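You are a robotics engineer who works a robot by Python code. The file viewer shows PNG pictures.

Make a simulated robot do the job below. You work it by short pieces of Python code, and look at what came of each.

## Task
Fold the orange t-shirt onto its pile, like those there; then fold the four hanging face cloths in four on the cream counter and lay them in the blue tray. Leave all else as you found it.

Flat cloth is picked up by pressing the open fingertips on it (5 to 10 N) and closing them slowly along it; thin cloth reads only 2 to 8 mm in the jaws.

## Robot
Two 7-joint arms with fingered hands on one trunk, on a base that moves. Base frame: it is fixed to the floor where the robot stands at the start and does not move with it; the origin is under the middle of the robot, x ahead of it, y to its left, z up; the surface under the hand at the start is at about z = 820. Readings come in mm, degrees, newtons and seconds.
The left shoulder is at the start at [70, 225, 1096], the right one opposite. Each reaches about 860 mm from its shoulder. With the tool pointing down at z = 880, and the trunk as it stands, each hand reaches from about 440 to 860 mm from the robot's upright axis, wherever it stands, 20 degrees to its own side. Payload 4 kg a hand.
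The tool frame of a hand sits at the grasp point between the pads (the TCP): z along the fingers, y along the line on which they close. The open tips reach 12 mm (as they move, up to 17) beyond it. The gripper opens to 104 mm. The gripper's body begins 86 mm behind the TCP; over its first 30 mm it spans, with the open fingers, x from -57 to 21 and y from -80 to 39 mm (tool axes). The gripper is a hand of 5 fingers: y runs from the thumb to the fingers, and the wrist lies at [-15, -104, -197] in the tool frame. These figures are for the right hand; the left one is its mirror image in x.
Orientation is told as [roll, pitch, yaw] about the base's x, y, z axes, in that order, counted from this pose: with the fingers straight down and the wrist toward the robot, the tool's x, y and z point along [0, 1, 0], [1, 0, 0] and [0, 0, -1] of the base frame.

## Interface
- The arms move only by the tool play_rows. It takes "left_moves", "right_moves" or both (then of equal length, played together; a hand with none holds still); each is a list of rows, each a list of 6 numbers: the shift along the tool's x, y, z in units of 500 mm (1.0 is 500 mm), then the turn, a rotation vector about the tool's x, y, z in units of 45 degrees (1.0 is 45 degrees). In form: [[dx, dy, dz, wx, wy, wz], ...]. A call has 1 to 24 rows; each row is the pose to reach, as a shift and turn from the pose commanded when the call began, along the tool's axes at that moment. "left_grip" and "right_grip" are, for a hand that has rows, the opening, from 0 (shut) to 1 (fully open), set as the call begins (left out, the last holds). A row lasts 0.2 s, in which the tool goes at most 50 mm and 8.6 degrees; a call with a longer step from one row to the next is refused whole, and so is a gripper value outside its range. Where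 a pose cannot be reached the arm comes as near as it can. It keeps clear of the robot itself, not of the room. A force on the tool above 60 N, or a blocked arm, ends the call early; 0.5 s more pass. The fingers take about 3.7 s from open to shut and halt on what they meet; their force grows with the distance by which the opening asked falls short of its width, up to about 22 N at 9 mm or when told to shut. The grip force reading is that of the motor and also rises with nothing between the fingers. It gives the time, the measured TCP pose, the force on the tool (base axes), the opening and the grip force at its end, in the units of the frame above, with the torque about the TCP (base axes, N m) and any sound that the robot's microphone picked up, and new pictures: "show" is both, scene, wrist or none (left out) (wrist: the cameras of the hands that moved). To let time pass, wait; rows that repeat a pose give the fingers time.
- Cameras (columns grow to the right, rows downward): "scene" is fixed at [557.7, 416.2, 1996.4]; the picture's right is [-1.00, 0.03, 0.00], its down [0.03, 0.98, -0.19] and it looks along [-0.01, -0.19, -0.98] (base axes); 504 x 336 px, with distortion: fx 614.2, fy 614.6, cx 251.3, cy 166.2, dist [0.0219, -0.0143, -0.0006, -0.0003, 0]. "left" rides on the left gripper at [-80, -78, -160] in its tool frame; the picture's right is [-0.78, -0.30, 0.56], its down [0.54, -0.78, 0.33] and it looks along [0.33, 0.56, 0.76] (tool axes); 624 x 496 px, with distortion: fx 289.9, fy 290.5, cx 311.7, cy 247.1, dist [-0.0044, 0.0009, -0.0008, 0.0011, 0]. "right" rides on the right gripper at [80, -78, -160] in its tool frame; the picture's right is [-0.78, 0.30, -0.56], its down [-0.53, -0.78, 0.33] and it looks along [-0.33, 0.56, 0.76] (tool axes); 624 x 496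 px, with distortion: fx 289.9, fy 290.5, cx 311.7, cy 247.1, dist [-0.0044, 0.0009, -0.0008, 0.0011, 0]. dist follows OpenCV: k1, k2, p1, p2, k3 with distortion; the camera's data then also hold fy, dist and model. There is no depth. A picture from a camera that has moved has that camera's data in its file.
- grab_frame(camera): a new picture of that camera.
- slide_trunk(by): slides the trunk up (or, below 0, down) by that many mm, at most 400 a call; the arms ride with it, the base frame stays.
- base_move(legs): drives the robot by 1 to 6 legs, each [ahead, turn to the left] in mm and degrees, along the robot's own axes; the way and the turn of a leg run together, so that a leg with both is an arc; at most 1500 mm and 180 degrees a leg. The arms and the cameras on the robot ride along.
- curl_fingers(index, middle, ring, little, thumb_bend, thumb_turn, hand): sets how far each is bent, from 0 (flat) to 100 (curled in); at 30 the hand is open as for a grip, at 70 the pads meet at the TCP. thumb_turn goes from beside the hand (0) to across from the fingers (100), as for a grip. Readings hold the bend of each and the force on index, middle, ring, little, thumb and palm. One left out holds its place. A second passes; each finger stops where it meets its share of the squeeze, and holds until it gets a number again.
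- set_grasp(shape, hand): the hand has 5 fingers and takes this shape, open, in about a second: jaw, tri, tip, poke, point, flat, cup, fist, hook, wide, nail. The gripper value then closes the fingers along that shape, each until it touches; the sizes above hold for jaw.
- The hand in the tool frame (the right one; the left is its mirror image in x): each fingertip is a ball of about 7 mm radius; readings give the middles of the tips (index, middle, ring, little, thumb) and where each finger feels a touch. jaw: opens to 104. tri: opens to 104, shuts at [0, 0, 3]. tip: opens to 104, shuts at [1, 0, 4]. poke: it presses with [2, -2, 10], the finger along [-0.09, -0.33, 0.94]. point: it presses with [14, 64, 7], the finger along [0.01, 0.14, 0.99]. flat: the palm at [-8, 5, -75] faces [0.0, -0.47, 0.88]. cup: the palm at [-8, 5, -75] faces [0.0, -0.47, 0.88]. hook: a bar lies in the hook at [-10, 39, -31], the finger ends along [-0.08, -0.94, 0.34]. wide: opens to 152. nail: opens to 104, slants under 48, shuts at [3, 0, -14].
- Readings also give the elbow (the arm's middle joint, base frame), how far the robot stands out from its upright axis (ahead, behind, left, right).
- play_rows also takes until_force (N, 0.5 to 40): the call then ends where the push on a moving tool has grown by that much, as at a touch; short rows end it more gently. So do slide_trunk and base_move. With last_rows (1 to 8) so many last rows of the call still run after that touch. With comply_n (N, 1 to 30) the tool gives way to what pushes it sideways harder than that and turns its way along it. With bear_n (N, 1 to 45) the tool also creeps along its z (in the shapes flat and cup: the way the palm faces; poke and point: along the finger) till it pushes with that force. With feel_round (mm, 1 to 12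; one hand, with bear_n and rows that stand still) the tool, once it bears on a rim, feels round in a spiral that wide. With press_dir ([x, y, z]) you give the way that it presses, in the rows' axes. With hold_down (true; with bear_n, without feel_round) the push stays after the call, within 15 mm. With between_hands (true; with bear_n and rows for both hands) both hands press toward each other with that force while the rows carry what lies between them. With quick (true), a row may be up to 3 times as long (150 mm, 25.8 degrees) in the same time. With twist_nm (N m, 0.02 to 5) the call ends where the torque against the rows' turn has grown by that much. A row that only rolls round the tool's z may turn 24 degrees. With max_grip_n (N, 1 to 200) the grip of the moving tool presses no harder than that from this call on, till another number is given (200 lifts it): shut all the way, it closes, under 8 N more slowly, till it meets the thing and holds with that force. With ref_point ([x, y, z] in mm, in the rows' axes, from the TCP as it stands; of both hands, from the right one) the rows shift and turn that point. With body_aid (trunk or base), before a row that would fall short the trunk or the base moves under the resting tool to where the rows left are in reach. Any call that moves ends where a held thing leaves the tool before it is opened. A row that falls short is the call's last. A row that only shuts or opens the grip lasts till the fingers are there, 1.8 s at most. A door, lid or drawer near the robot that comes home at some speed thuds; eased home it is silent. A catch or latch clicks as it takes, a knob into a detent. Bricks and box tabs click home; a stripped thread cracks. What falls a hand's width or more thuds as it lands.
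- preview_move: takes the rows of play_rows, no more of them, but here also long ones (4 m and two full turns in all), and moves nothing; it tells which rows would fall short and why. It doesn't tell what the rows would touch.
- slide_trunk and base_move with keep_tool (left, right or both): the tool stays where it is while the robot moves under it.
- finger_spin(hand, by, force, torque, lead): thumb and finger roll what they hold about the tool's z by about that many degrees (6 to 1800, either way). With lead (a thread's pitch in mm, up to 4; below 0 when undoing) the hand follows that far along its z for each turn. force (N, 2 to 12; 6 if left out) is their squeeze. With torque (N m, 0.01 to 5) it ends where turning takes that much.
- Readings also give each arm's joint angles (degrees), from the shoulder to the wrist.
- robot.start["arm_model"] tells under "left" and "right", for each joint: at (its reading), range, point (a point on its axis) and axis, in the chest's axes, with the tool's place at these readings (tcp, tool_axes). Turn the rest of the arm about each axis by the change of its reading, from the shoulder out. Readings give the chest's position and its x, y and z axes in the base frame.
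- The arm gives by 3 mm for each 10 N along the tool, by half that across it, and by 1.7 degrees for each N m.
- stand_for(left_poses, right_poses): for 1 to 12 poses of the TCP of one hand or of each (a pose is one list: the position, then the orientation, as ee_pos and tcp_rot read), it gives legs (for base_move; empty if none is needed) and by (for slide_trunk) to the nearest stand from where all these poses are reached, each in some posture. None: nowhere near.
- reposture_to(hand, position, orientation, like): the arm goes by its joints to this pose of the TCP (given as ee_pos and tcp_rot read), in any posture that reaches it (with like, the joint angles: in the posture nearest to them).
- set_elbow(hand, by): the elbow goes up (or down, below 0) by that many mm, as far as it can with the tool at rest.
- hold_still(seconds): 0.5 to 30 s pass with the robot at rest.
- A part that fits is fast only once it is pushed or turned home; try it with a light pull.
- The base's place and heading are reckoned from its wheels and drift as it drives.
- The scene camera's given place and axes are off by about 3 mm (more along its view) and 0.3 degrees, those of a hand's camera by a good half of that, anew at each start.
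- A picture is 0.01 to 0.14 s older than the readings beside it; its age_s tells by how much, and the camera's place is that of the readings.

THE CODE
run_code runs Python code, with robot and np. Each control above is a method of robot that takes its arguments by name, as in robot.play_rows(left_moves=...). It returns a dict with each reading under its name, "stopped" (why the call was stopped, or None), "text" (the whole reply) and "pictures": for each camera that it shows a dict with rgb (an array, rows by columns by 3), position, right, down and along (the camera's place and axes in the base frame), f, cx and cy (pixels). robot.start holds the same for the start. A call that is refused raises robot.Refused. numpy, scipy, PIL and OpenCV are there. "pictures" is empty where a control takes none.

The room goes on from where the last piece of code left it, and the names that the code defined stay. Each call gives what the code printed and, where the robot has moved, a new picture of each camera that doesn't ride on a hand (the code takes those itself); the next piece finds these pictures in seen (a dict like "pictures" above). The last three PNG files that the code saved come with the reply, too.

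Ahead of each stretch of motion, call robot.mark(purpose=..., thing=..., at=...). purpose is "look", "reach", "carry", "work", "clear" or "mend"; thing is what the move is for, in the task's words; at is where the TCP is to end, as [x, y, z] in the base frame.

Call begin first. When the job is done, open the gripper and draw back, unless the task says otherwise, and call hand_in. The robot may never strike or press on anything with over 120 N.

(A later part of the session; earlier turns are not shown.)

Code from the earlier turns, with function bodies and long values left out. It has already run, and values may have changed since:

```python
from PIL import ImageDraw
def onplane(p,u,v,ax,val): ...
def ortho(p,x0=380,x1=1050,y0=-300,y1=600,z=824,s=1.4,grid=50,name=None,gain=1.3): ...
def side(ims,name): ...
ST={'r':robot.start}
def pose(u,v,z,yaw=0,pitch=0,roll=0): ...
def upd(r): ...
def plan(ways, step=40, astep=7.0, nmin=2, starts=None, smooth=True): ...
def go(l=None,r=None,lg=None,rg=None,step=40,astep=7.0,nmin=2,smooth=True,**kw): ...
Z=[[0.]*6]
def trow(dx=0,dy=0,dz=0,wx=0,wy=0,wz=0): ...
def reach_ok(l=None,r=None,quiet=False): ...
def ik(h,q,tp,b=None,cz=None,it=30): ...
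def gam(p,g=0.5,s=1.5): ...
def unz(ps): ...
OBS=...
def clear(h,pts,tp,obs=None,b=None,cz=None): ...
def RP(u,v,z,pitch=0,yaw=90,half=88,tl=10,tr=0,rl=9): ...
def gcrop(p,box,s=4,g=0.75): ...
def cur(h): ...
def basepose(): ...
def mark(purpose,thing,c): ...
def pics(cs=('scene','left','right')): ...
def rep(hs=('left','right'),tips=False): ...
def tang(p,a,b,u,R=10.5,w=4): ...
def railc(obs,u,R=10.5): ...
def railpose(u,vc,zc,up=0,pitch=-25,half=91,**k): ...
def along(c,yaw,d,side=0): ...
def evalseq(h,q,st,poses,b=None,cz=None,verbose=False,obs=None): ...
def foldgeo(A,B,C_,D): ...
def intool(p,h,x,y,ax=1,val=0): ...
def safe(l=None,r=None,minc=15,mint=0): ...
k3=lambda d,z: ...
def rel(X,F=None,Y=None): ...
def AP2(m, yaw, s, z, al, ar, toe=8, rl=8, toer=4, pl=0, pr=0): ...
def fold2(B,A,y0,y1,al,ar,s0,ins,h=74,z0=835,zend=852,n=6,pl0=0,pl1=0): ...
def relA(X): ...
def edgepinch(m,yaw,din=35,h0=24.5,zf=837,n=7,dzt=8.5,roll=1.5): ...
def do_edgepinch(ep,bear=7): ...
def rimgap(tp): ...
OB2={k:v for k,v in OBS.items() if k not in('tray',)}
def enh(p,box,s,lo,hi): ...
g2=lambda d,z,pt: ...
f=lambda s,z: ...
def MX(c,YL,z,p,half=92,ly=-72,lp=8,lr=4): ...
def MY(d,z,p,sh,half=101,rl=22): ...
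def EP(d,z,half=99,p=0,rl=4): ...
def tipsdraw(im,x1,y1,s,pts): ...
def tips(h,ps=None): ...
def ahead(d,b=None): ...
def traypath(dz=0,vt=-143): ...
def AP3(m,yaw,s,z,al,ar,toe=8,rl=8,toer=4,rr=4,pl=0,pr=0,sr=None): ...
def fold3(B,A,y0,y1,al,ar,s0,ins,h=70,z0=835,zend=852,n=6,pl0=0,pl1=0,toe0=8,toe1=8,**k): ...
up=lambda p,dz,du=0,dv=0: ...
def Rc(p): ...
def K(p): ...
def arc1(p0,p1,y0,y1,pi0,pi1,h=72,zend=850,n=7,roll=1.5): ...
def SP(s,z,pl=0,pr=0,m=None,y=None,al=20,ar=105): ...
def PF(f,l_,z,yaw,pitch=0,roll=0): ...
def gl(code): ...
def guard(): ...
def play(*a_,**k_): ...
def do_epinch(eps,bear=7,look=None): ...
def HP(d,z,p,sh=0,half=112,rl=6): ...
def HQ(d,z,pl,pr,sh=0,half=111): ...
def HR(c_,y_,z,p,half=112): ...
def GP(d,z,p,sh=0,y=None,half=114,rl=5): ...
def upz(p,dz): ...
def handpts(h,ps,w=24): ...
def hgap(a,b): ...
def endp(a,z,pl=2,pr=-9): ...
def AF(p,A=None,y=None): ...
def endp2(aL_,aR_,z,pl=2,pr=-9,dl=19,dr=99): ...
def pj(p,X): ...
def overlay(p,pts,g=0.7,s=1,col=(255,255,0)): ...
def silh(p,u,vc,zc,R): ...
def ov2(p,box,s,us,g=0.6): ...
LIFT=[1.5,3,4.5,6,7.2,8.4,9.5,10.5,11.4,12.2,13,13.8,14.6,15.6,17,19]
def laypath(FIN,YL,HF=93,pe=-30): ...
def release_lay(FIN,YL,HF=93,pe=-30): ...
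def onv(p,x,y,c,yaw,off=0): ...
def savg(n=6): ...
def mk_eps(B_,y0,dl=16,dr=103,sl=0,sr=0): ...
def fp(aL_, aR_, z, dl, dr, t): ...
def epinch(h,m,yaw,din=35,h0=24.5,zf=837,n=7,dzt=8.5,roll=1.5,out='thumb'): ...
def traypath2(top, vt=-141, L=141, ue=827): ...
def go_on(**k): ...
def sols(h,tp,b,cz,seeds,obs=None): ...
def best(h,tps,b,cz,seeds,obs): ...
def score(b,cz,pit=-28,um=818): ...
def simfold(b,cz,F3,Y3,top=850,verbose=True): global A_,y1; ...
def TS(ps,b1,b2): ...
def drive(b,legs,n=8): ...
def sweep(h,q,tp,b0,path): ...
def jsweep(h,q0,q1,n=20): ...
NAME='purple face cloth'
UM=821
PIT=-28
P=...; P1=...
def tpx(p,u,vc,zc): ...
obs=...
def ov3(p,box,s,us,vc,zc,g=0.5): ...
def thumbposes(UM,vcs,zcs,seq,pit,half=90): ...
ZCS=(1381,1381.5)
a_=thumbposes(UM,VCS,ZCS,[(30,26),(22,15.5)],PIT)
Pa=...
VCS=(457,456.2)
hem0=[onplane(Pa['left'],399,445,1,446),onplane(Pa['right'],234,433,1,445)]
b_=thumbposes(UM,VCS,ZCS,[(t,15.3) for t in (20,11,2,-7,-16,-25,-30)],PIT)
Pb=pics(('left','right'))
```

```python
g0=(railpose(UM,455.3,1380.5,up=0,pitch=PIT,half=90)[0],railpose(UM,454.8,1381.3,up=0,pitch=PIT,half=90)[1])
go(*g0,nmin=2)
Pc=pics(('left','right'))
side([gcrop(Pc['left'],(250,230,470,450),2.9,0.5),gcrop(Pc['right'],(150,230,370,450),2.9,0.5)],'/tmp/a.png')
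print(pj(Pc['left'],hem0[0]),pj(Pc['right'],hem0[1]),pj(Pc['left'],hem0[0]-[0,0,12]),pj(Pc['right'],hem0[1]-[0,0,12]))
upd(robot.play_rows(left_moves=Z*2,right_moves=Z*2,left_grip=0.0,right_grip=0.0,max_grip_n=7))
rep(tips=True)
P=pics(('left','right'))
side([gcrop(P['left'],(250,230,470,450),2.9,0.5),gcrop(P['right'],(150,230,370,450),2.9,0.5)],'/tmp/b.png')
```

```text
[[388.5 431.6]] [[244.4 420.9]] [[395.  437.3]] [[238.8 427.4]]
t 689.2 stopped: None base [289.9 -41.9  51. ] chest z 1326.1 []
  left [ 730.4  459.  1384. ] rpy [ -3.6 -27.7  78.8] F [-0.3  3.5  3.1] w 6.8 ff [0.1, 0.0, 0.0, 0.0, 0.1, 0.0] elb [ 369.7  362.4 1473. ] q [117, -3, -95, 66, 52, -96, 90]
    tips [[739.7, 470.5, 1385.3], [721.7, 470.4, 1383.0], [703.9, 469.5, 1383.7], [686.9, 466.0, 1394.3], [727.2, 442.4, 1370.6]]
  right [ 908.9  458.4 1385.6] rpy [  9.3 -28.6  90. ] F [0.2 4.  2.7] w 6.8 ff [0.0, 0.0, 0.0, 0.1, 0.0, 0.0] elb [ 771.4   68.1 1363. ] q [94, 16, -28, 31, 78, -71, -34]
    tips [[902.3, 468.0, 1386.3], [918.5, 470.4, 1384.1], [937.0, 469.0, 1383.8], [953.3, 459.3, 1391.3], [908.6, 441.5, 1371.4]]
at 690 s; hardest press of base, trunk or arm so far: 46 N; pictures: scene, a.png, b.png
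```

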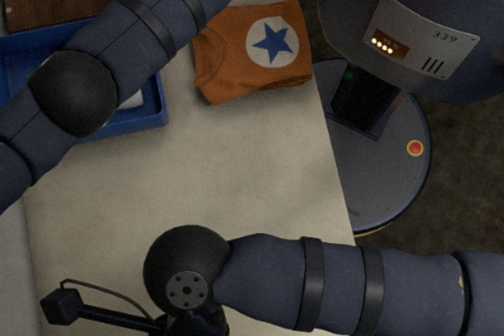

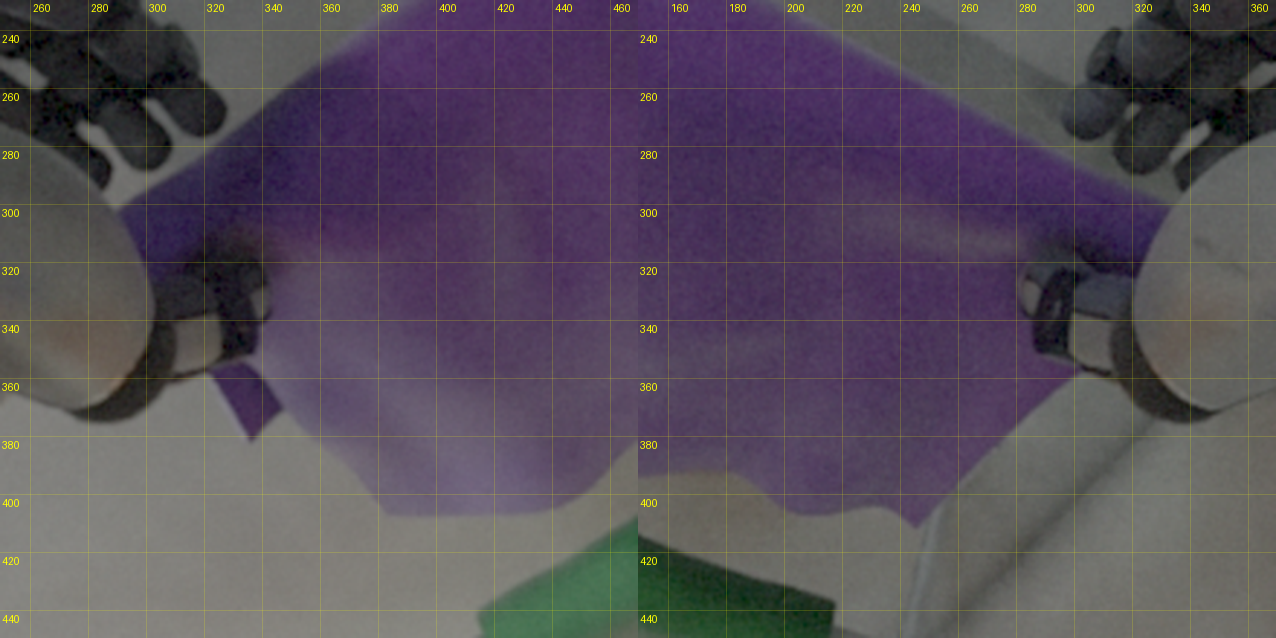

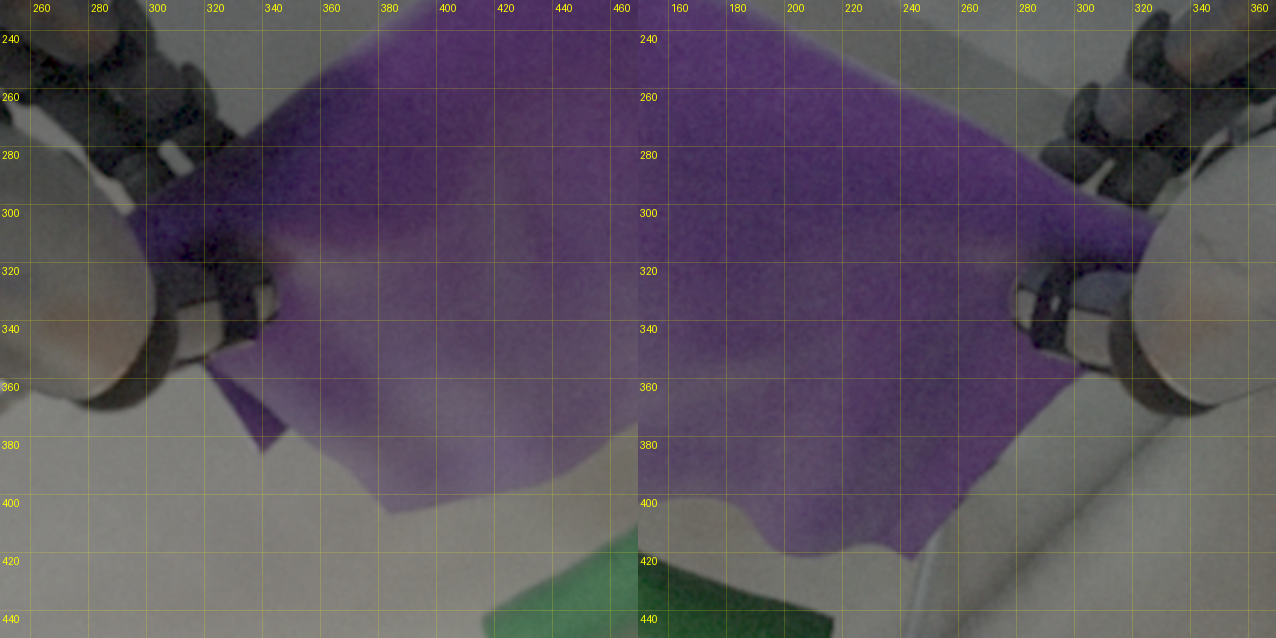

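```python
rows=[trow(dz=-d) for d in LIFT]
upd(robot.play_rows(left_moves=rows,right_moves=rows,max_grip_n=11))
rep(tips=True)
P=pics(('left','right'))
side([gcrop(P['left'],(250,230,470,450),2.9,0.5),gcrop(P['right'],(150,230,370,450),2.9,0.5)],'/tmp/b.png')
```

```text
t 693.8 stopped: None base [289.9 -41.9  50.9] chest z 1326.1 []
  left [ 727.8  449.4 1400.6] rpy [ -3.5 -27.7  78.8] F [0.5 1.5 2.1] w 3.1 ff [0.0, 0.0, 0.0, 0.0, 0.1, 0.0] elb [ 369.5  357.3 1480. ] q [118, -4, -94, 66, 53, -97, 89]
    tips [[735.6, 456.5, 1400.8], [718.7, 459.1, 1398.6], [701.2, 455.7, 1400.5], [685.1, 455.6, 1409.8], [728.6, 441.3, 1393.9]]
  right [ 912.4  447.9 1400.4] rpy [  9.4 -28.3  89.7] F [-1.5  0.2 -0.1] w 0.0 ff [0.1, 0.1, 0.1, 0.1, 0.0, 0.1] elb [ 772.5   63.7 1373. ] q [95, 17, -28, 30, 78, -72, -33]
    tips [[905.9, 453.3, 1399.2], [922.2, 453.6, 1397.3], [939.3, 450.5, 1398.3], [955.6, 446.1, 1406.2], [911.0, 438.1, 1391.2]]
at 694 s; hardest press of base, trunk or arm so far: 46 N; pictures: scene, b.png
```

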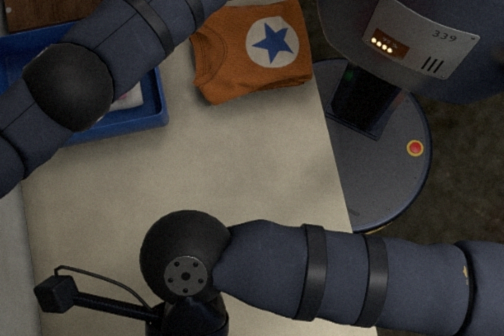

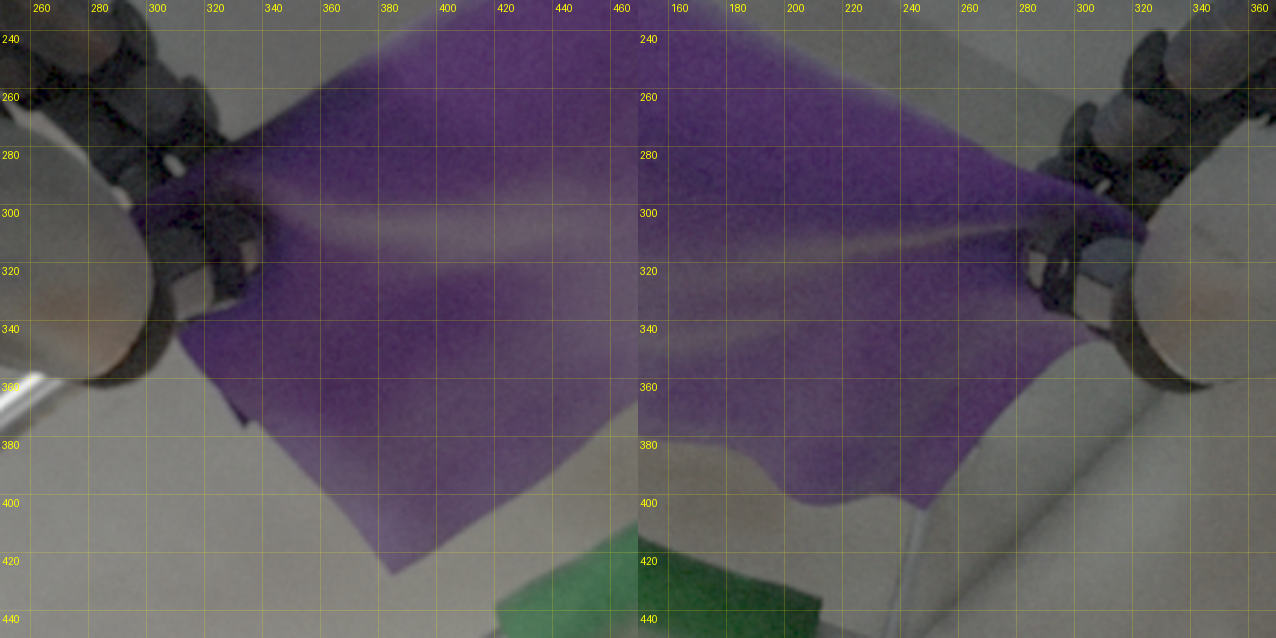

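```python
W1=[RP(820,432,1422,-31,90,half=93),RP(817,378,1432,-36,87,half=93),RP(812,318,1405,-38,76,half=94),RP(815,300,1330,-38,62,half=94)]
OBS['upc']=((940,447,1370),(970,535,1392));OB2['upc']=OBS['upc']
ok=safe(*unz(W1),minc=15,mint=0);print(ok)
if ok:
    mark('carry',NAME,RP(580,188,841,-27,40)[1])
    go(*unz(W1),step=30,max_grip_n=200)
    rep()
    P=pics();side([gam(P['left'],0.6,1),gam(P['right'],0.6,1)],'/tmp/c.png')
    b1=basepose();path=drive(b1,[[-150,0]]);print(np.round(path[-1],1))
    print(sweep('right',ST['r']['right_joint angles'],cur('right'),b1,path),sweep('left',ST['r']['left_joint angles'],cur('left'),b1,path))
```

```text
left end q [115, 5, -98, 101, 40, -87, 100] elb [ 342.  392. 1465.] err 0 {'torso': 13}
right end q [48, 53, -14, 111, 57, -61, 22] elb [ 814. -168. 1206.] err 0 {'back': 17}
True
t 697.4 stopped: None base [289.9 -41.9  50.9] chest z 1325.2 []
  left [ 731.5  344.2 1329.9] rpy [ -1.6 -37.5  49.4] F [ 0.2  1.5 -0.3] w 0.0 ff [0.0, 0.0, 0.0, 0.0, 0.0, 0.0] elb [ 340.2  390.6 1469. ] q [116, 4, -98, 100, 40, -86, 101]
  right [ 898.7  256.2 1329.4] rpy [  8.8 -38.   62.2] F [-2.1  0.9  1.8] w 0.0 ff [0.0, 0.1, 0.0, 0.0, 0.1, 0.1] elb [ 812.  -168.8 1206. ] q [48, 54, -14, 111, 58, -60, 21]
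[ 195.3 -158.3   50.9]
{'back': 96, 'fan': -45, 'torso': 113} {'wall': 89, 'upr': 55, 'torso': 36}
at 698 s; hardest press of base, trunk or arm so far: 46 N; pictures: scene, c.png
```

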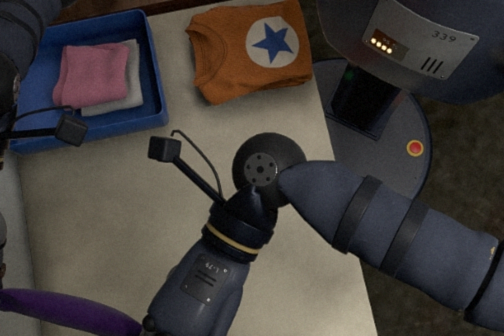

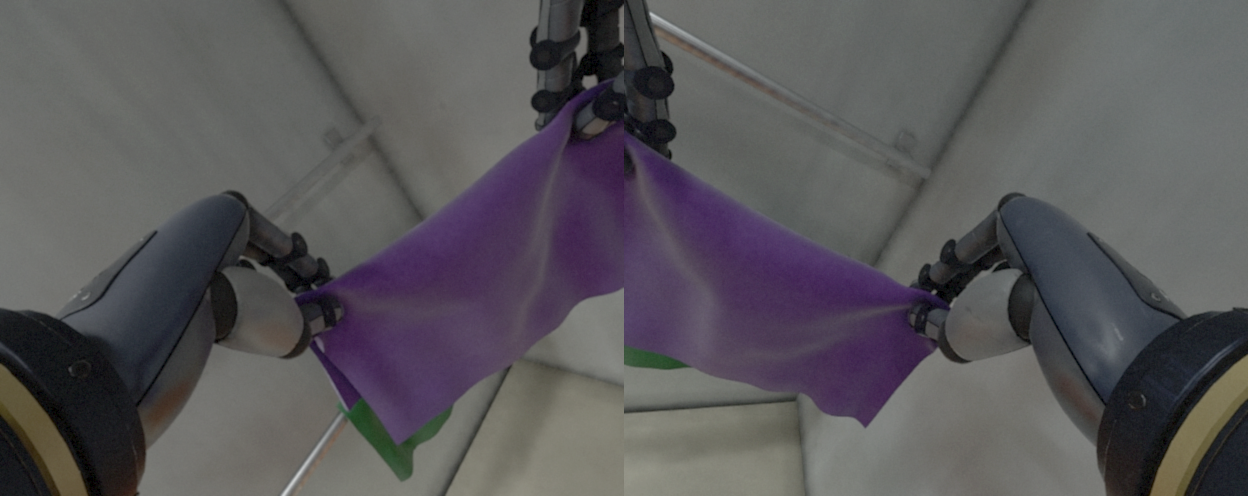

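```python
for tgt in (RP(795,300,1230,-42,42,half=95),RP(785,300,1180,-42,40,half=95),RP(790,310,1290,-42,38,half=95)):
    qs=[]
    for i,h in enumerate(('left','right')):
        o,Q=evalseq(h,ST['r'][h+'_joint angles'],cur(h),[tgt[i]],verbose=True);print('     ',sweep(h,Q[-1],tgt[i],b1,path))
side([gcrop(P['left'],(280,290,480,470),3.4,0.5),gcrop(P['right'],(140,290,340,470),3.4,0.5)],'/tmp/b.png')
cc=(cur('left')[0]+cur('right')[0])/2
for off in (0,10,20): print(off,onv(P['left'],398,445,cc,62,off),onv(P['left'],349,411,cc,62,off),onv(P['right'],240,428,cc,62,off))
```

```text
l [ 731.  371. 1230.] (0, 30, 8, 'upr') [105, 17, -109, 109, 14, -63, 105] [ 293.  446. 1405.]
      {'wall': 38, 'upr': 8, 'torso': 61}
   r [ 859.  229. 1230.] (0, 11, 44, 'fan') [24, 47, -14, 133, 12, -67, 50] [ 764. -196. 1125.]
      {'fan': -43, 'torso': 105}
   l [ 724.  373. 1180.] (0, 30, 7, 'upr') [101, 18, -114, 110, 5, -62, 110] [ 292.  452. 1378.]
      {'wall': 32, 'lowc': 98, 'upr': 10, 'lowr': 92, 'torso': 63}
   r [ 846.  227. 1180.] (0, 11, 35, 'fan') [15, 43, -14, 133, 1, -64, 51] [ 730. -205. 1091.]
      {'tray': 118, 'fan': -26, 'trayR': 119, 'torso': 97}
   l [ 732.  385. 1290.] (0, 30, 9, 'upr') [109, 22, -104, 108, 22, -54, 96] [ 264.  452. 1425.]
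      {'wall': 46, 'upr': 9, 'torso': 67}
   r [ 848.  235. 1290.] (0, 11, 67, 'fan') [41, 47, -21, 133, 14, -82, 52] [ 795. -150. 1162.]
      {'fan': -26, 'torso': 103}
0 (array([ 708.,  357., 1185.]), 121) (array([ 699.,  362., 1241.]), 131) (array([ 912.,  249., 1203.]), -109)
10 (array([ 709.,  368., 1172.]), 125) (array([ 700.,  373., 1231.]), 136) (array([ 920.,  256., 1190.]), -113)
20 (array([ 711.,  378., 1159.]), 129) (array([ 701.,  384., 1221.]), 140) (array([ 928.,  263., 1177.]), -118)
at 698 s; hardest press of base, trunk or arm so far: 46 N; pictures: b.png
```

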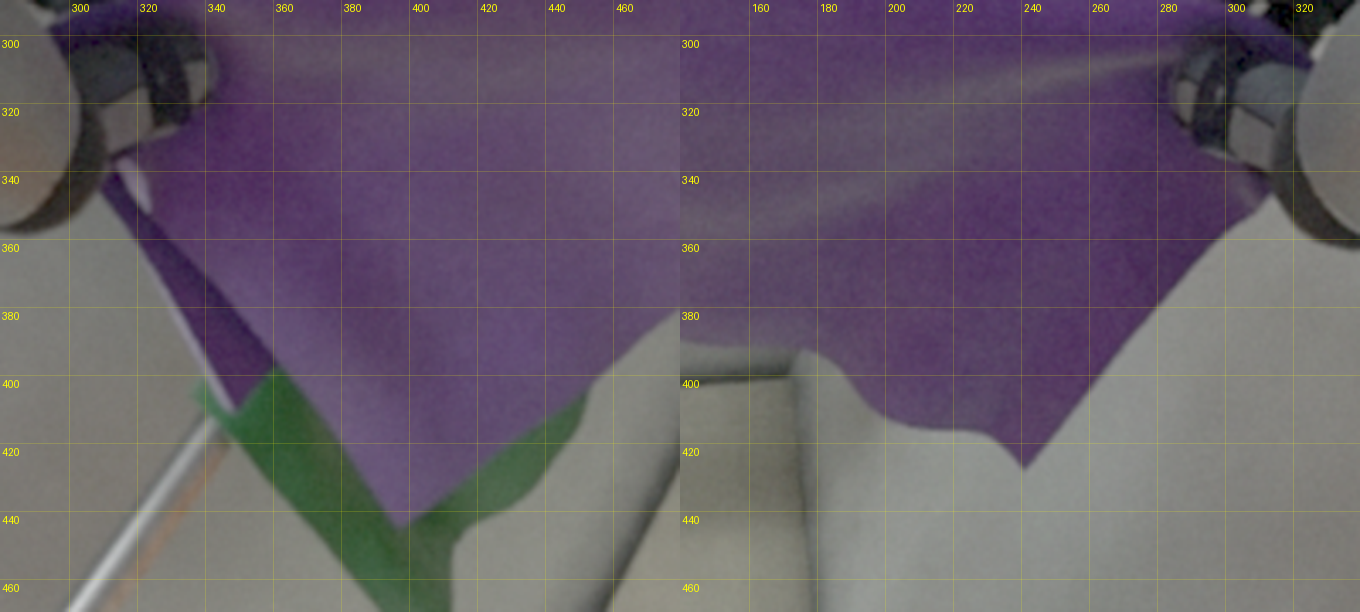

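```python
for h in ('left','right'):
    q=ST['r'][h+'_joint angles'];tp=cur(h)
    for b in path[::2]:
        q,e,pts=ik(h,q,tp,b);cl=clear(h,pts,tp);print(h[0],round(e),np.round(q).astype(int).tolist(),np.round(pts[3]),{k:v for k,v in cl.items() if v<70})
    F3=(580,188);Y3=40
    w=[RP(770,305,1200,-40,52,half=95),RP(730,305,1070,-42,43,half=96),RP(*along(F3,Y3,170),995,-44,Y3,half=97)]
    evalseq(h,q,tp,[x[0 if h=='left' else 1] for x in w],b=path[-1],verbose=True)
```

```text
l 0 [116, 5, -98, 101, 40, -86, 101] [ 340.  391. 1469.] {'upr': 55, 'torso': 36}
l 0 [115, 5, -100, 94, 39, -81, 98] [ 320.  364. 1460.] {'torso': 36}
l 0 [113, 4, -101, 86, 38, -75, 94] [ 304.  334. 1452.] {'torso': 35}
l 0 [111, 2, -101, 78, 38, -69, 91] [ 290.  301. 1442.] {'torso': 33}
l 0 [109, -1, -102, 68, 38, -63, 87] [ 280.  265. 1431.] {'torso': 30}
   l [ 695.  363. 1200.] (0, 24, 34, 'torso') [99, 11, -109, 83, 17, -54, 101] [ 233.  319. 1368.]
   l [ 665.  375. 1070.] (0, 35, 55, 'torso') [83, 18, -112, 82, -12, -44, 114] [ 199.  336. 1281.]
   l [648. 372. 995.] (0, 35, 62, 'torso') [73, 19, -112, 76, -31, -41, 124] [ 187.  328. 1225.]
r 0 [48, 53, -15, 111, 57, -61, 22] [ 815. -168. 1206.] {}
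r 0 [53, 49, -18, 103, 56, -59, 18] [ 794. -166. 1208.] {}
r 0 [58, 45, -21, 94, 56, -58, 13] [ 772. -165. 1213.] {'fan': 69}
r 0 [62, 40, -24, 85, 56, -55, 8] [ 748. -164. 1222.] {'fan': 65}
r 0 [67, 36, -26, 74, 57, -53, 2] [ 721. -163. 1236.] {'fan': 67}
   r [ 845.  247. 1200.] (0, 48, 34, 'fan') [43, 35, -24, 96, 25, -46, 29] [ 682. -207. 1135.]
   r [ 795.  235. 1070.] (0, 44, 33, 'fan') [21, 22, -19, 100, -9, -40, 42] [ 586. -220. 1044.]
   r [773. 223. 995.] (0, 35, 39, 'torso') [11, 12, -14, 96, -28, -29, 49] [ 515. -225. 1011.]
at 698 s; hardest press of base, trunk or arm so far: 46 N; pictures: none, as the robot has not moved
```

```python
r=upd(robot.base_move(legs=[[-150,0]],keep_tool='both'))
rep()
F3=(582,186);Y3=40
w=[RP(770,305,1200,-40,52,half=95),RP(735,305,1070,-42,43,half=96),RP(*along(F3,Y3,172,-6),1000,-44,Y3,half=97)]
ok=ST['r']['stopped'] is None and safe(*unz(w),minc=15,mint=0);print(ok)
if ok:
    go(*unz(w),step=38)
    rep()
    P=pics();side([gam(P['left'],0.6,1),gam(P['right'],0.6,1)],'/tmp/c.png')
```

```text
t 704.1 stopped: None base [ 192.6 -155.8   51.2] chest z 1325.6 []
  left [ 731.3  344.8 1330.3] rpy [ -1.6 -37.5  49.4] F [-2.   1.9  2.2] w 0.0 ff [0.0, 0.0, 0.0, 0.1, 0.1, 0.0] elb [ 279.3  267.  1429. ] q [109, -1, -101, 67, 38, -64, 86]
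  right [ 898.5  256.9 1329.2] rpy [  8.8 -38.   62.3] F [-3.   0.2  0.2] w 0.0 ff [0.0, 0.0, 0.0, 0.1, 0.1, 0.1] elb [ 719.4 -161.1 1235. ] q [67, 36, -25, 74, 57, -53, 1]
left end q [73, 17, -111, 75, -30, -42, 122] elb [ 192.  326. 1225.] err 0 {'torso': 33}
right end q [11, 14, -13, 96, -25, -29, 47] elb [ 520. -229. 1013.] err 0 {}
True
t 707.1 stopped: None base [ 192.7 -155.7   51.2] chest z 1325.3 []
  left [ 654.7  366.1 1000.4] rpy [  0.6 -43.1  26.1] F [-2.3  0.7  2.8] w 0.0 ff [0.0, 0.0, 0.0, 0.0, 0.0, 0.1] elb [ 191.4  327.  1225. ] q [73, 17, -111, 76, -29, -42, 122]
  right [ 778.6  218.  1000.3] rpy [  9.  -44.1  40.2] F [-2.6  1.2  1.5] w 0.0 ff [0.1, 0.0, 0.0, 0.0, 0.0, 0.0] elb [ 513.8 -226.2 1011. ] q [10, 13, -12, 97, -24, -28, 44]
at 708 s; hardest press of base, trunk or arm so far: 46 N; pictures: scene, c.png
```

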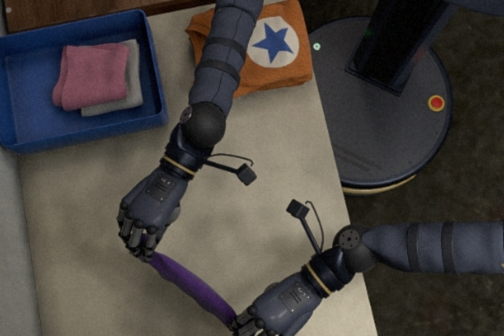

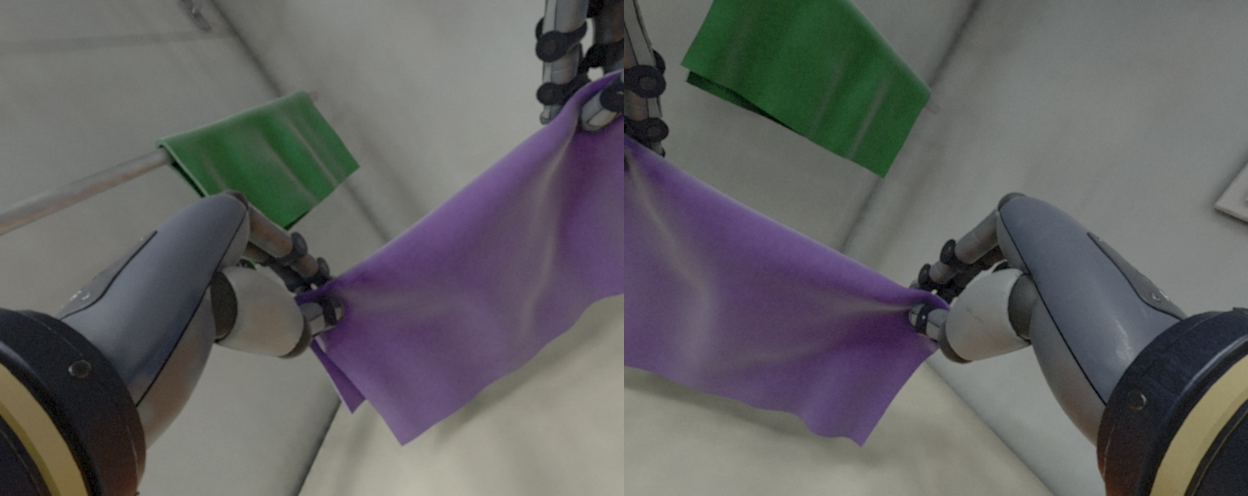

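```python
HF=98
lp=[RP(*along(F3,Y3,d,s_),z,p,Y3,half=HF) for d,z,p,s_ in ((165,978,-44,-5),(140,962,-43,-4),(112,944,-41,-3),(80,914,-37,-2),(46,876,-32,0),(16,847,-28,0),(0,841,-27,0))]
ok=safe(*unz(lp),minc=8,mint=-10);print(ok)
if ok:
    go(*unz(lp),step=28)
    rep(tips=True)
    P=pics();side([gam(P['left'],0.6,1),gam(P['right'],0.6,1)],'/tmp/b.png')
    ortho(savg(),460,820,40,420,z=826,s=2.6,grid=20,name='/tmp/a.png',gain=1.6)
```

```text
left end q [60, 24, -118, 89, -28, -50, 121] elb [ 134.  318. 1163.] err 1 {}
right end q [-15, 7, -12, 103, -30, -27, 47] elb [ 401. -317. 1003.] err 0 {'pile': 12, 'torso': 27}
True
t 711.8 stopped: None base [ 192.7 -155.7   51.2] chest z 1325.6 []
  left [519.6 260.  841.5] rpy [ -3.9 -26.7  29. ] F [1.3 0.9 0.5] w 0.0 ff [0.0, 0.1, 0.1, 0.0, 0.0, 0.0] elb [ 133.6  316.5 1160. ] q [59, 24, -118, 90, -28, -50, 120]
    tips [[530.4, 256.9, 841.3], [521.8, 269.9, 838.4], [506.6, 282.2, 841.2], [497.0, 296.9, 850.5], [515.3, 252.9, 835.8]]
  right [645.2 111.  841.2] rpy [  9.2 -27.3  39.6] F [-2.2  3.4  0.7] w 0.0 ff [0.1, 0.1, 0.0, 0.0, 0.0, 0.1] elb [ 427.  -328.5 1007. ] q [-14, 12, -17, 102, -36, -30, 58]
    tips [[644.3, 120.2, 839.8], [655.6, 107.8, 837.1], [662.3, 90.0, 838.5], [671.9, 76.0, 846.0], [639.6, 105.5, 834.2]]
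at 712 s; hardest press of base, trunk or arm so far: 46 N; pictures: scene, b.png, a.png
```

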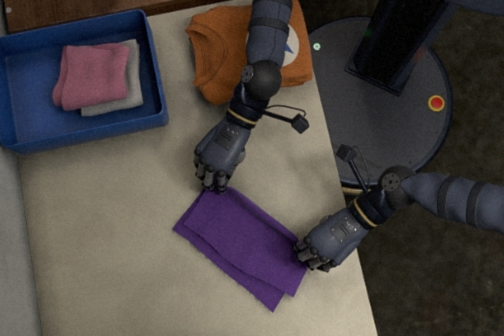

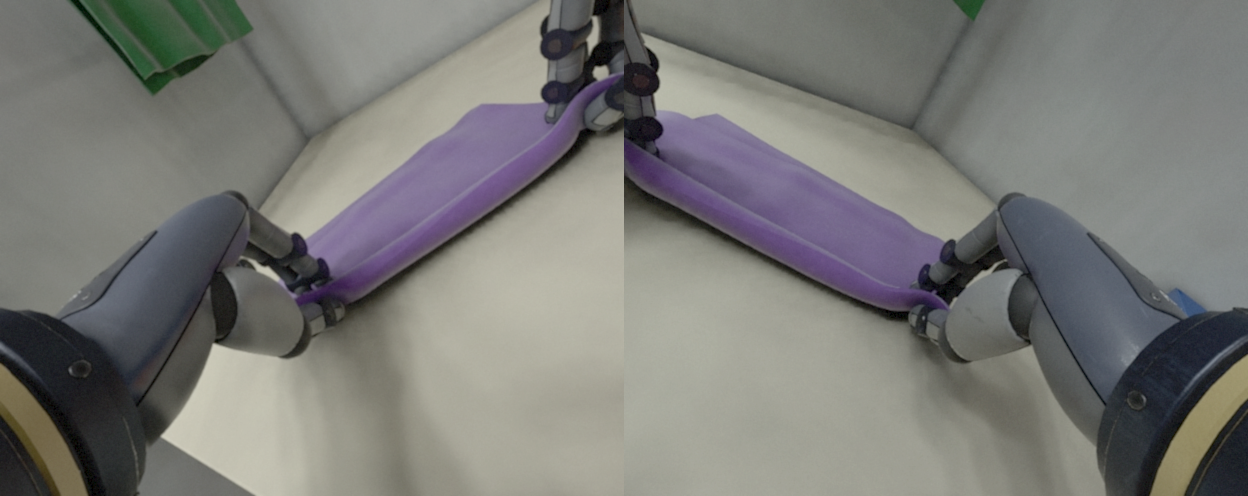

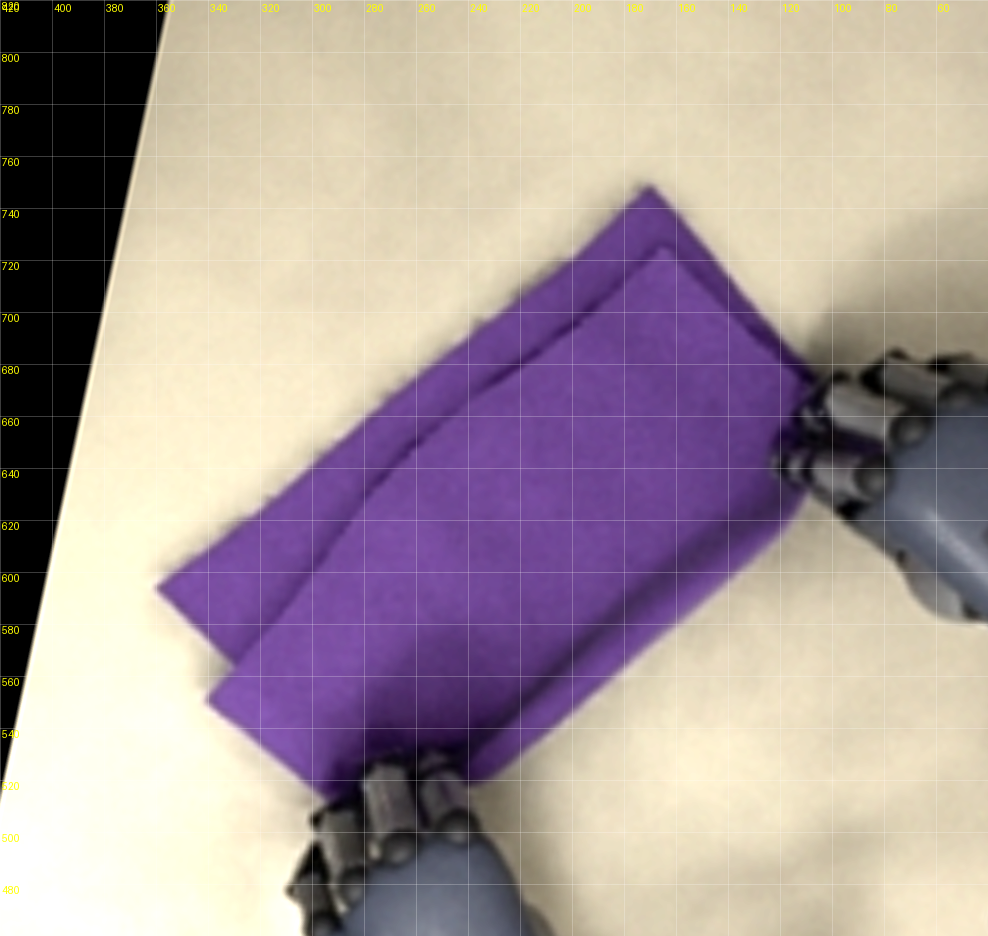

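```python
mark('clear',NAME,RP(*along(F3,Y3,-28),893,-12,Y3,half=HF)[1])
go(*RP(*along(F3,Y3,-4),845,-26,Y3,half=HF),lg=0.29,rg=0.29,nmin=5)
b=[RP(*along(F3,Y3,-28),849,-23,Y3,half=HF),RP(*along(F3,Y3,-28),893,-12,Y3,half=HF)]
print(safe(*unz(b),minc=8,mint=-10))
if ST['ok']: go(*unz(b),step=22)
rep()
P=pics();side([gam(P['left'],0.6,1),gam(P['right'],0.6,1)],'/tmp/b.png')
side([ortho(savg(),450,780,50,390,z=826,s=2,grid=20,gain=1.6),ortho(P['right'],450,780,50,390,z=826,s=2,grid=20,gain=1.8)],'/tmp/a.png')
```

```text
left end q [73, 27, -120, 103, 2, -48, 107] elb [ 135.  347. 1229.] err 0 {}
right end q [-8, 22, -21, 118, -10, -59, 47] elb [ 484. -335. 1017.] err 0 {'pile': 17}
True
t 715.2 stopped: None base [ 192.7 -155.8   51.2] chest z 1325.3 []
  left [498.  243.5 892.9] rpy [ -6.9 -11.5  29.8] F [ 1.3  1.  -2.8] w 31.3 ff [0.0, 0.0, 0.0, 0.1, 0.0, 0.1] elb [ 138.8  348.2 1234. ] q [74, 27, -121, 103, 2, -48, 108]
  right [622.9  93.  893. ] rpy [  9.4 -11.9  39.9] F [ 0.   0.8 -0.7] w 30.9 ff [0.0, 0.0, 0.1, 0.0, 0.0, 0.0] elb [ 481.  -334.6 1015. ] q [-9, 21, -21, 118, -10, -59, 46]
at 715 s; hardest press of base, trunk or arm so far: 46 N; pictures: scene, b.png, a.png
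```

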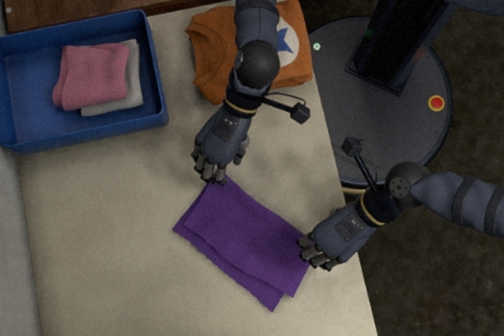

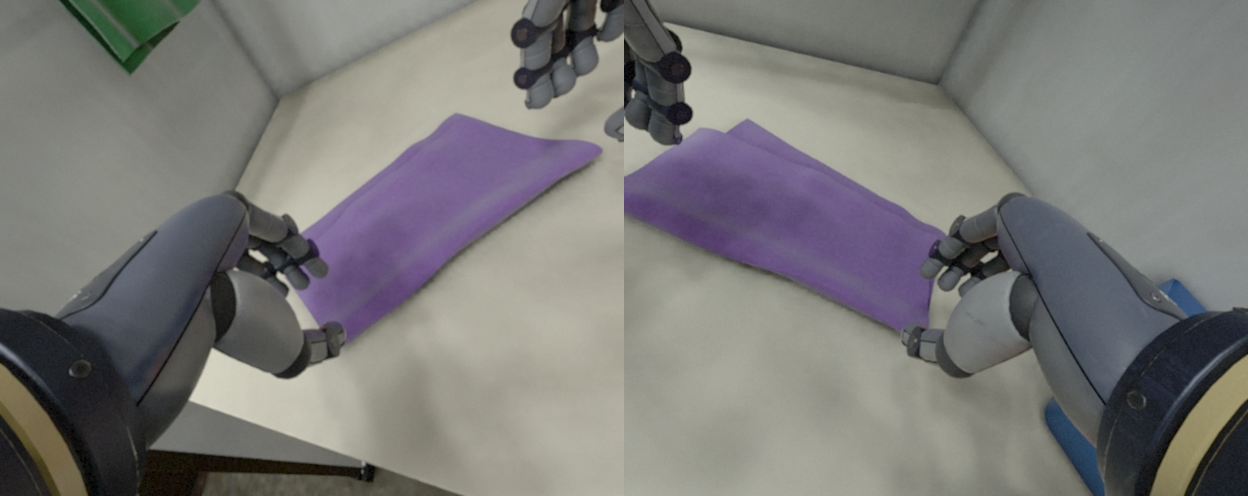

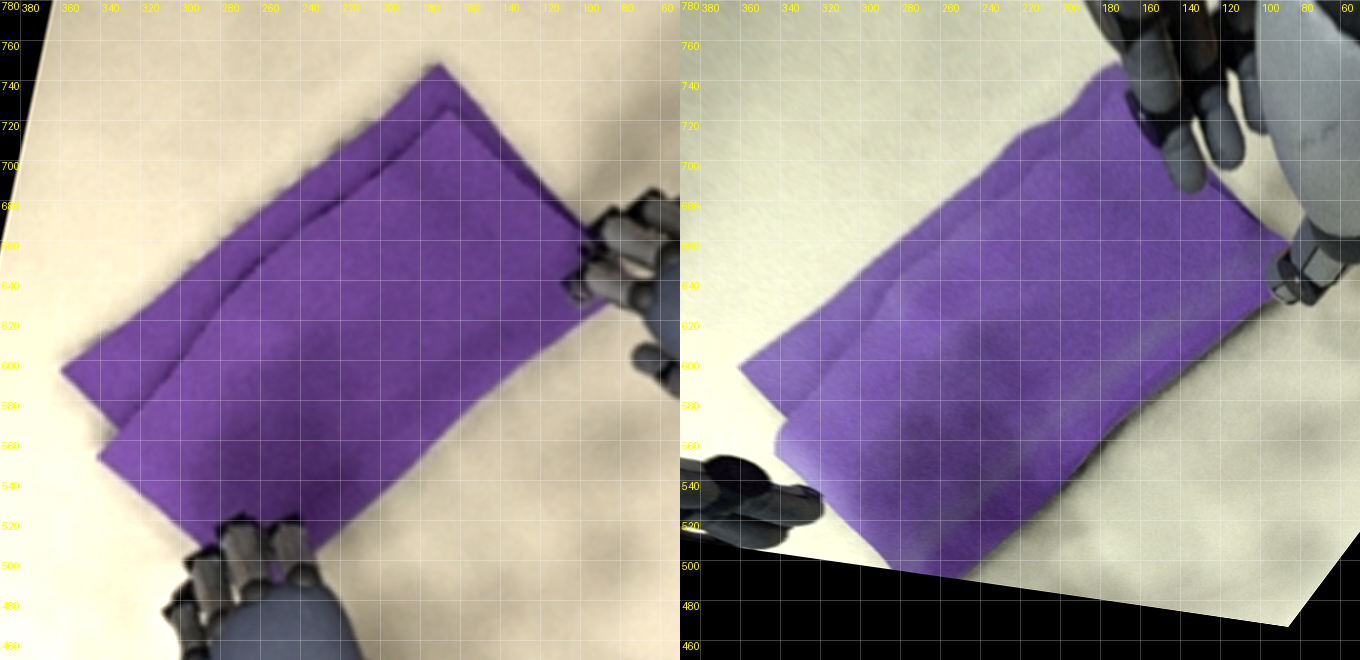

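```python
ec=epinch('left',(540.5,330),-44+10,din=26,h0=21.5,zf=832.4,n=5,dzt=4.2,roll=4)
Lw=[pose(512,280,893,0,-9,-2),upz(ec[0],22)]
Rw=[pose(650,130,900,55,-9,7),pose(690,200,905,85,-2,3)]
pl=plan({'left':Lw,'right':Rw});print([round(hgap(a,b)) for a,b in zip(pl['left'],pl['right'])])
ok=safe(Lw,Rw,minc=12,mint=-3) and reach_ok(Lw+[ec[0],ec[-1]],None);print(ok)
if ok:
    mark('mend',NAME,ec[0])
    go(Lw,Rw,lg=0.27,rg=0.39)
    rep(tips=True)
    P=pics()
    side([tipsdraw(ortho(P[c],450,670,220,420,z=825,s=3,grid=20,gain=1.9),670,420,3,tips('left',ec[0])) for c in ('left','right')],'/tmp/a.png')
    side([gam(P['left'],0.6,1),gam(P['right'],0.6,1)],'/tmp/c.png')
```

```text
[62, 80, 97, 114, 131, 131, 122, 113, 104, 96, 93]
left end q [77, 12, -130, 51, -8, 32, 79] elb [ 216.  319. 1240.] err 0 {}
right end q [32, 32, -39, 86, 49, -55, -5] elb [ 643. -217. 1090.] err 0 {'fan': 27}
True
t 717.9 stopped: None base [ 192.7 -155.7   51.2] chest z 1325.3 []
  left [543.9 326.6 855.1] rpy [  4.   -5.8 -34. ] F [ 0.8  1.  -0.9] w 28.6 ff [0.0, 0.0, 0.0, 0.1, 0.0, 0.0] elb [ 217.3  319.1 1242. ] q [77, 12, -131, 52, -6, 31, 78]
    tips [[558.4, 310.2, 852.1], [567.3, 324.2, 854.3], [577.3, 337.3, 860.1], [585.8, 348.7, 873.0], [526.0, 338.9, 850.7]]
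  right [690.3 199.9 904.7] rpy [ 2.9 -1.6 85. ] F [ 0.4  0.2 -0.9] w 40.5 ff [0.0, 0.1, 0.0, 0.0, 0.1, 0.1] elb [ 639.3 -215.7 1086. ] q [31, 31, -38, 86, 48, -57, -6]
    tips [[686.6, 227.8, 901.7], [702.8, 226.0, 900.6], [720.6, 225.6, 903.9], [735.3, 224.7, 915.9], [687.5, 171.4, 899.9]]
at 718 s; hardest press of base, trunk or arm so far: 46 N; pictures: scene, a.png, c.png
```

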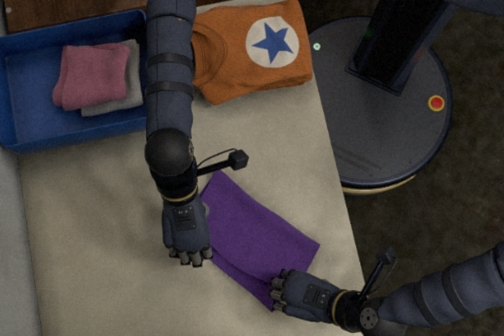

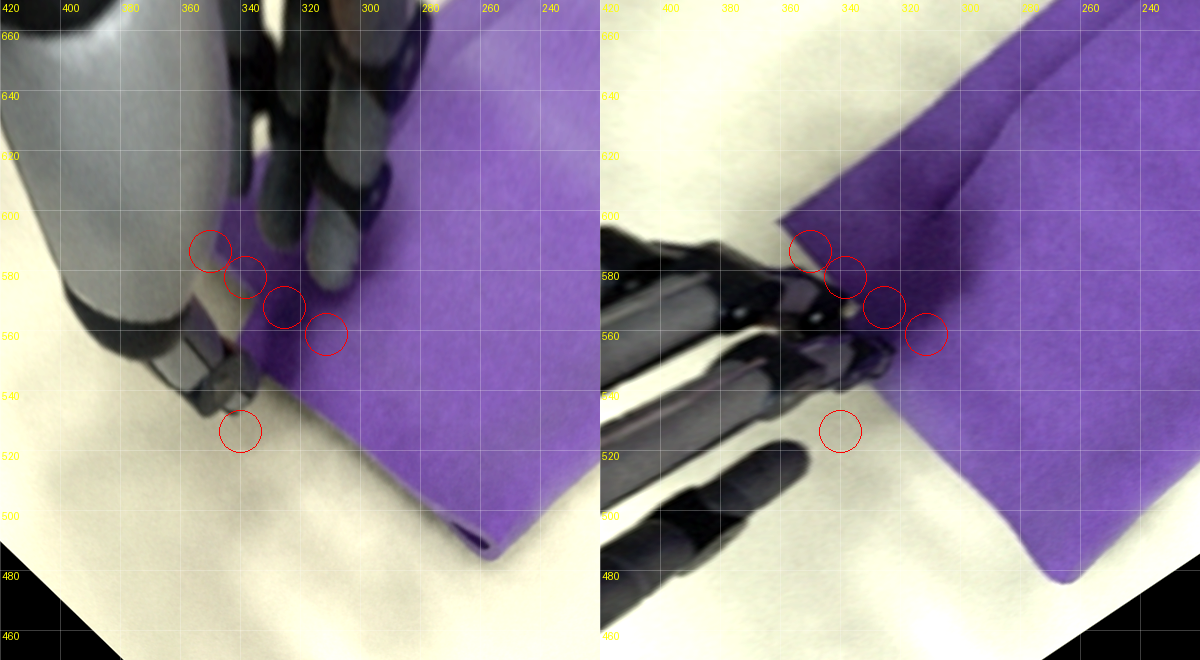

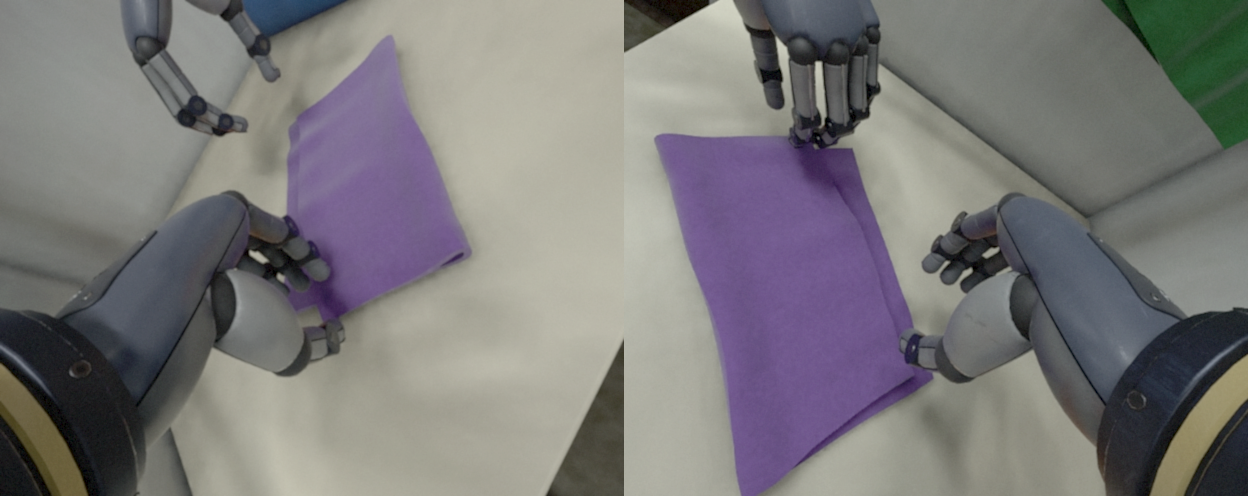

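```python
do_epinch({'left':ec})
pc=cur('left')[0]
w=[pose(pc[0]-1,pc[1]-4,872,-35,-12,4),pose(566,316,897,-36,-10,2),pose(588,326,878,-37,-8,0),pose(600,331,858,-38,-8,0)]
print(safe(w,None,minc=12,mint=-3))
go(l=w[:2],step=20)
P=pics(('left','right'));side([gcrop(P['left'],(230,150,500,400),2.5,0.6),gcrop(P['right'],(20,60,330,310),2.3,0.6)],'/tmp/b.png')
rep(('left',),tips=True)
```

```text
t 720.0 stopped: None base [ 192.7 -155.7   51.2] chest z 1325.7 []
  left [544.  328.1 834.8] rpy [  4.1  -6.  -33.8] F [-1.9 -0.3  7.2] w 28.6 ff [0.0, 0.0, 0.1, 0.0, 1.1, 0.0] elb [ 214.3  310.5 1214. ] q [72, 12, -124, 46, -14, 34, 80]
    tips [[558.6, 311.8, 831.9], [567.5, 325.8, 834.1], [577.3, 339.0, 840.0], [585.8, 350.4, 852.9], [526.1, 340.4, 830.3]]
t 722.2 stopped: None base [ 192.7 -155.7   51.2] chest z 1325.6 []
  left [555.1 321.8 835.9] rpy [  4. -14. -34.] F [-0.6  2.8  5.6] w 0.0 ff [0.0, 0.0, 0.0, 0.0, 0.0, 0.0] elb [ 205.7  304.3 1188. ] q [67, 13, -116, 41, -10, 38, 71]
    tips [[556.7, 311.6, 831.5], [558.4, 331.7, 833.8], [570.4, 345.9, 837.9], [577.3, 357.7, 850.9], [550.1, 325.5, 831.4]]
left end q [67, -4, -123, 12, -12, 57, 79] elb [ 280.  244. 1186.] err 9 {'lowr': 31, 'torso': 21}
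False
t 723.7 stopped: None base [ 192.7 -155.8   51.2] chest z 1325.6 []
  left [565.3 315.8 894. ] rpy [  2.   -9.8 -36.2] F [-1.3  1.6 -0.3] w 0.0 ff [0.0, 0.0, 0.0, 0.1, 0.0, 0.0] elb [ 215.8  321.5 1245. ] q [78, 13, -123, 50, -13, 38, 83]
    tips [[566.3, 306.2, 889.5], [568.9, 325.6, 891.7], [581.8, 339.1, 895.0], [590.2, 350.4, 907.6], [560.7, 318.7, 889.5]]
at 724 s; hardest press of base, trunk or arm so far: 46 N; pictures: scene, b.png
```

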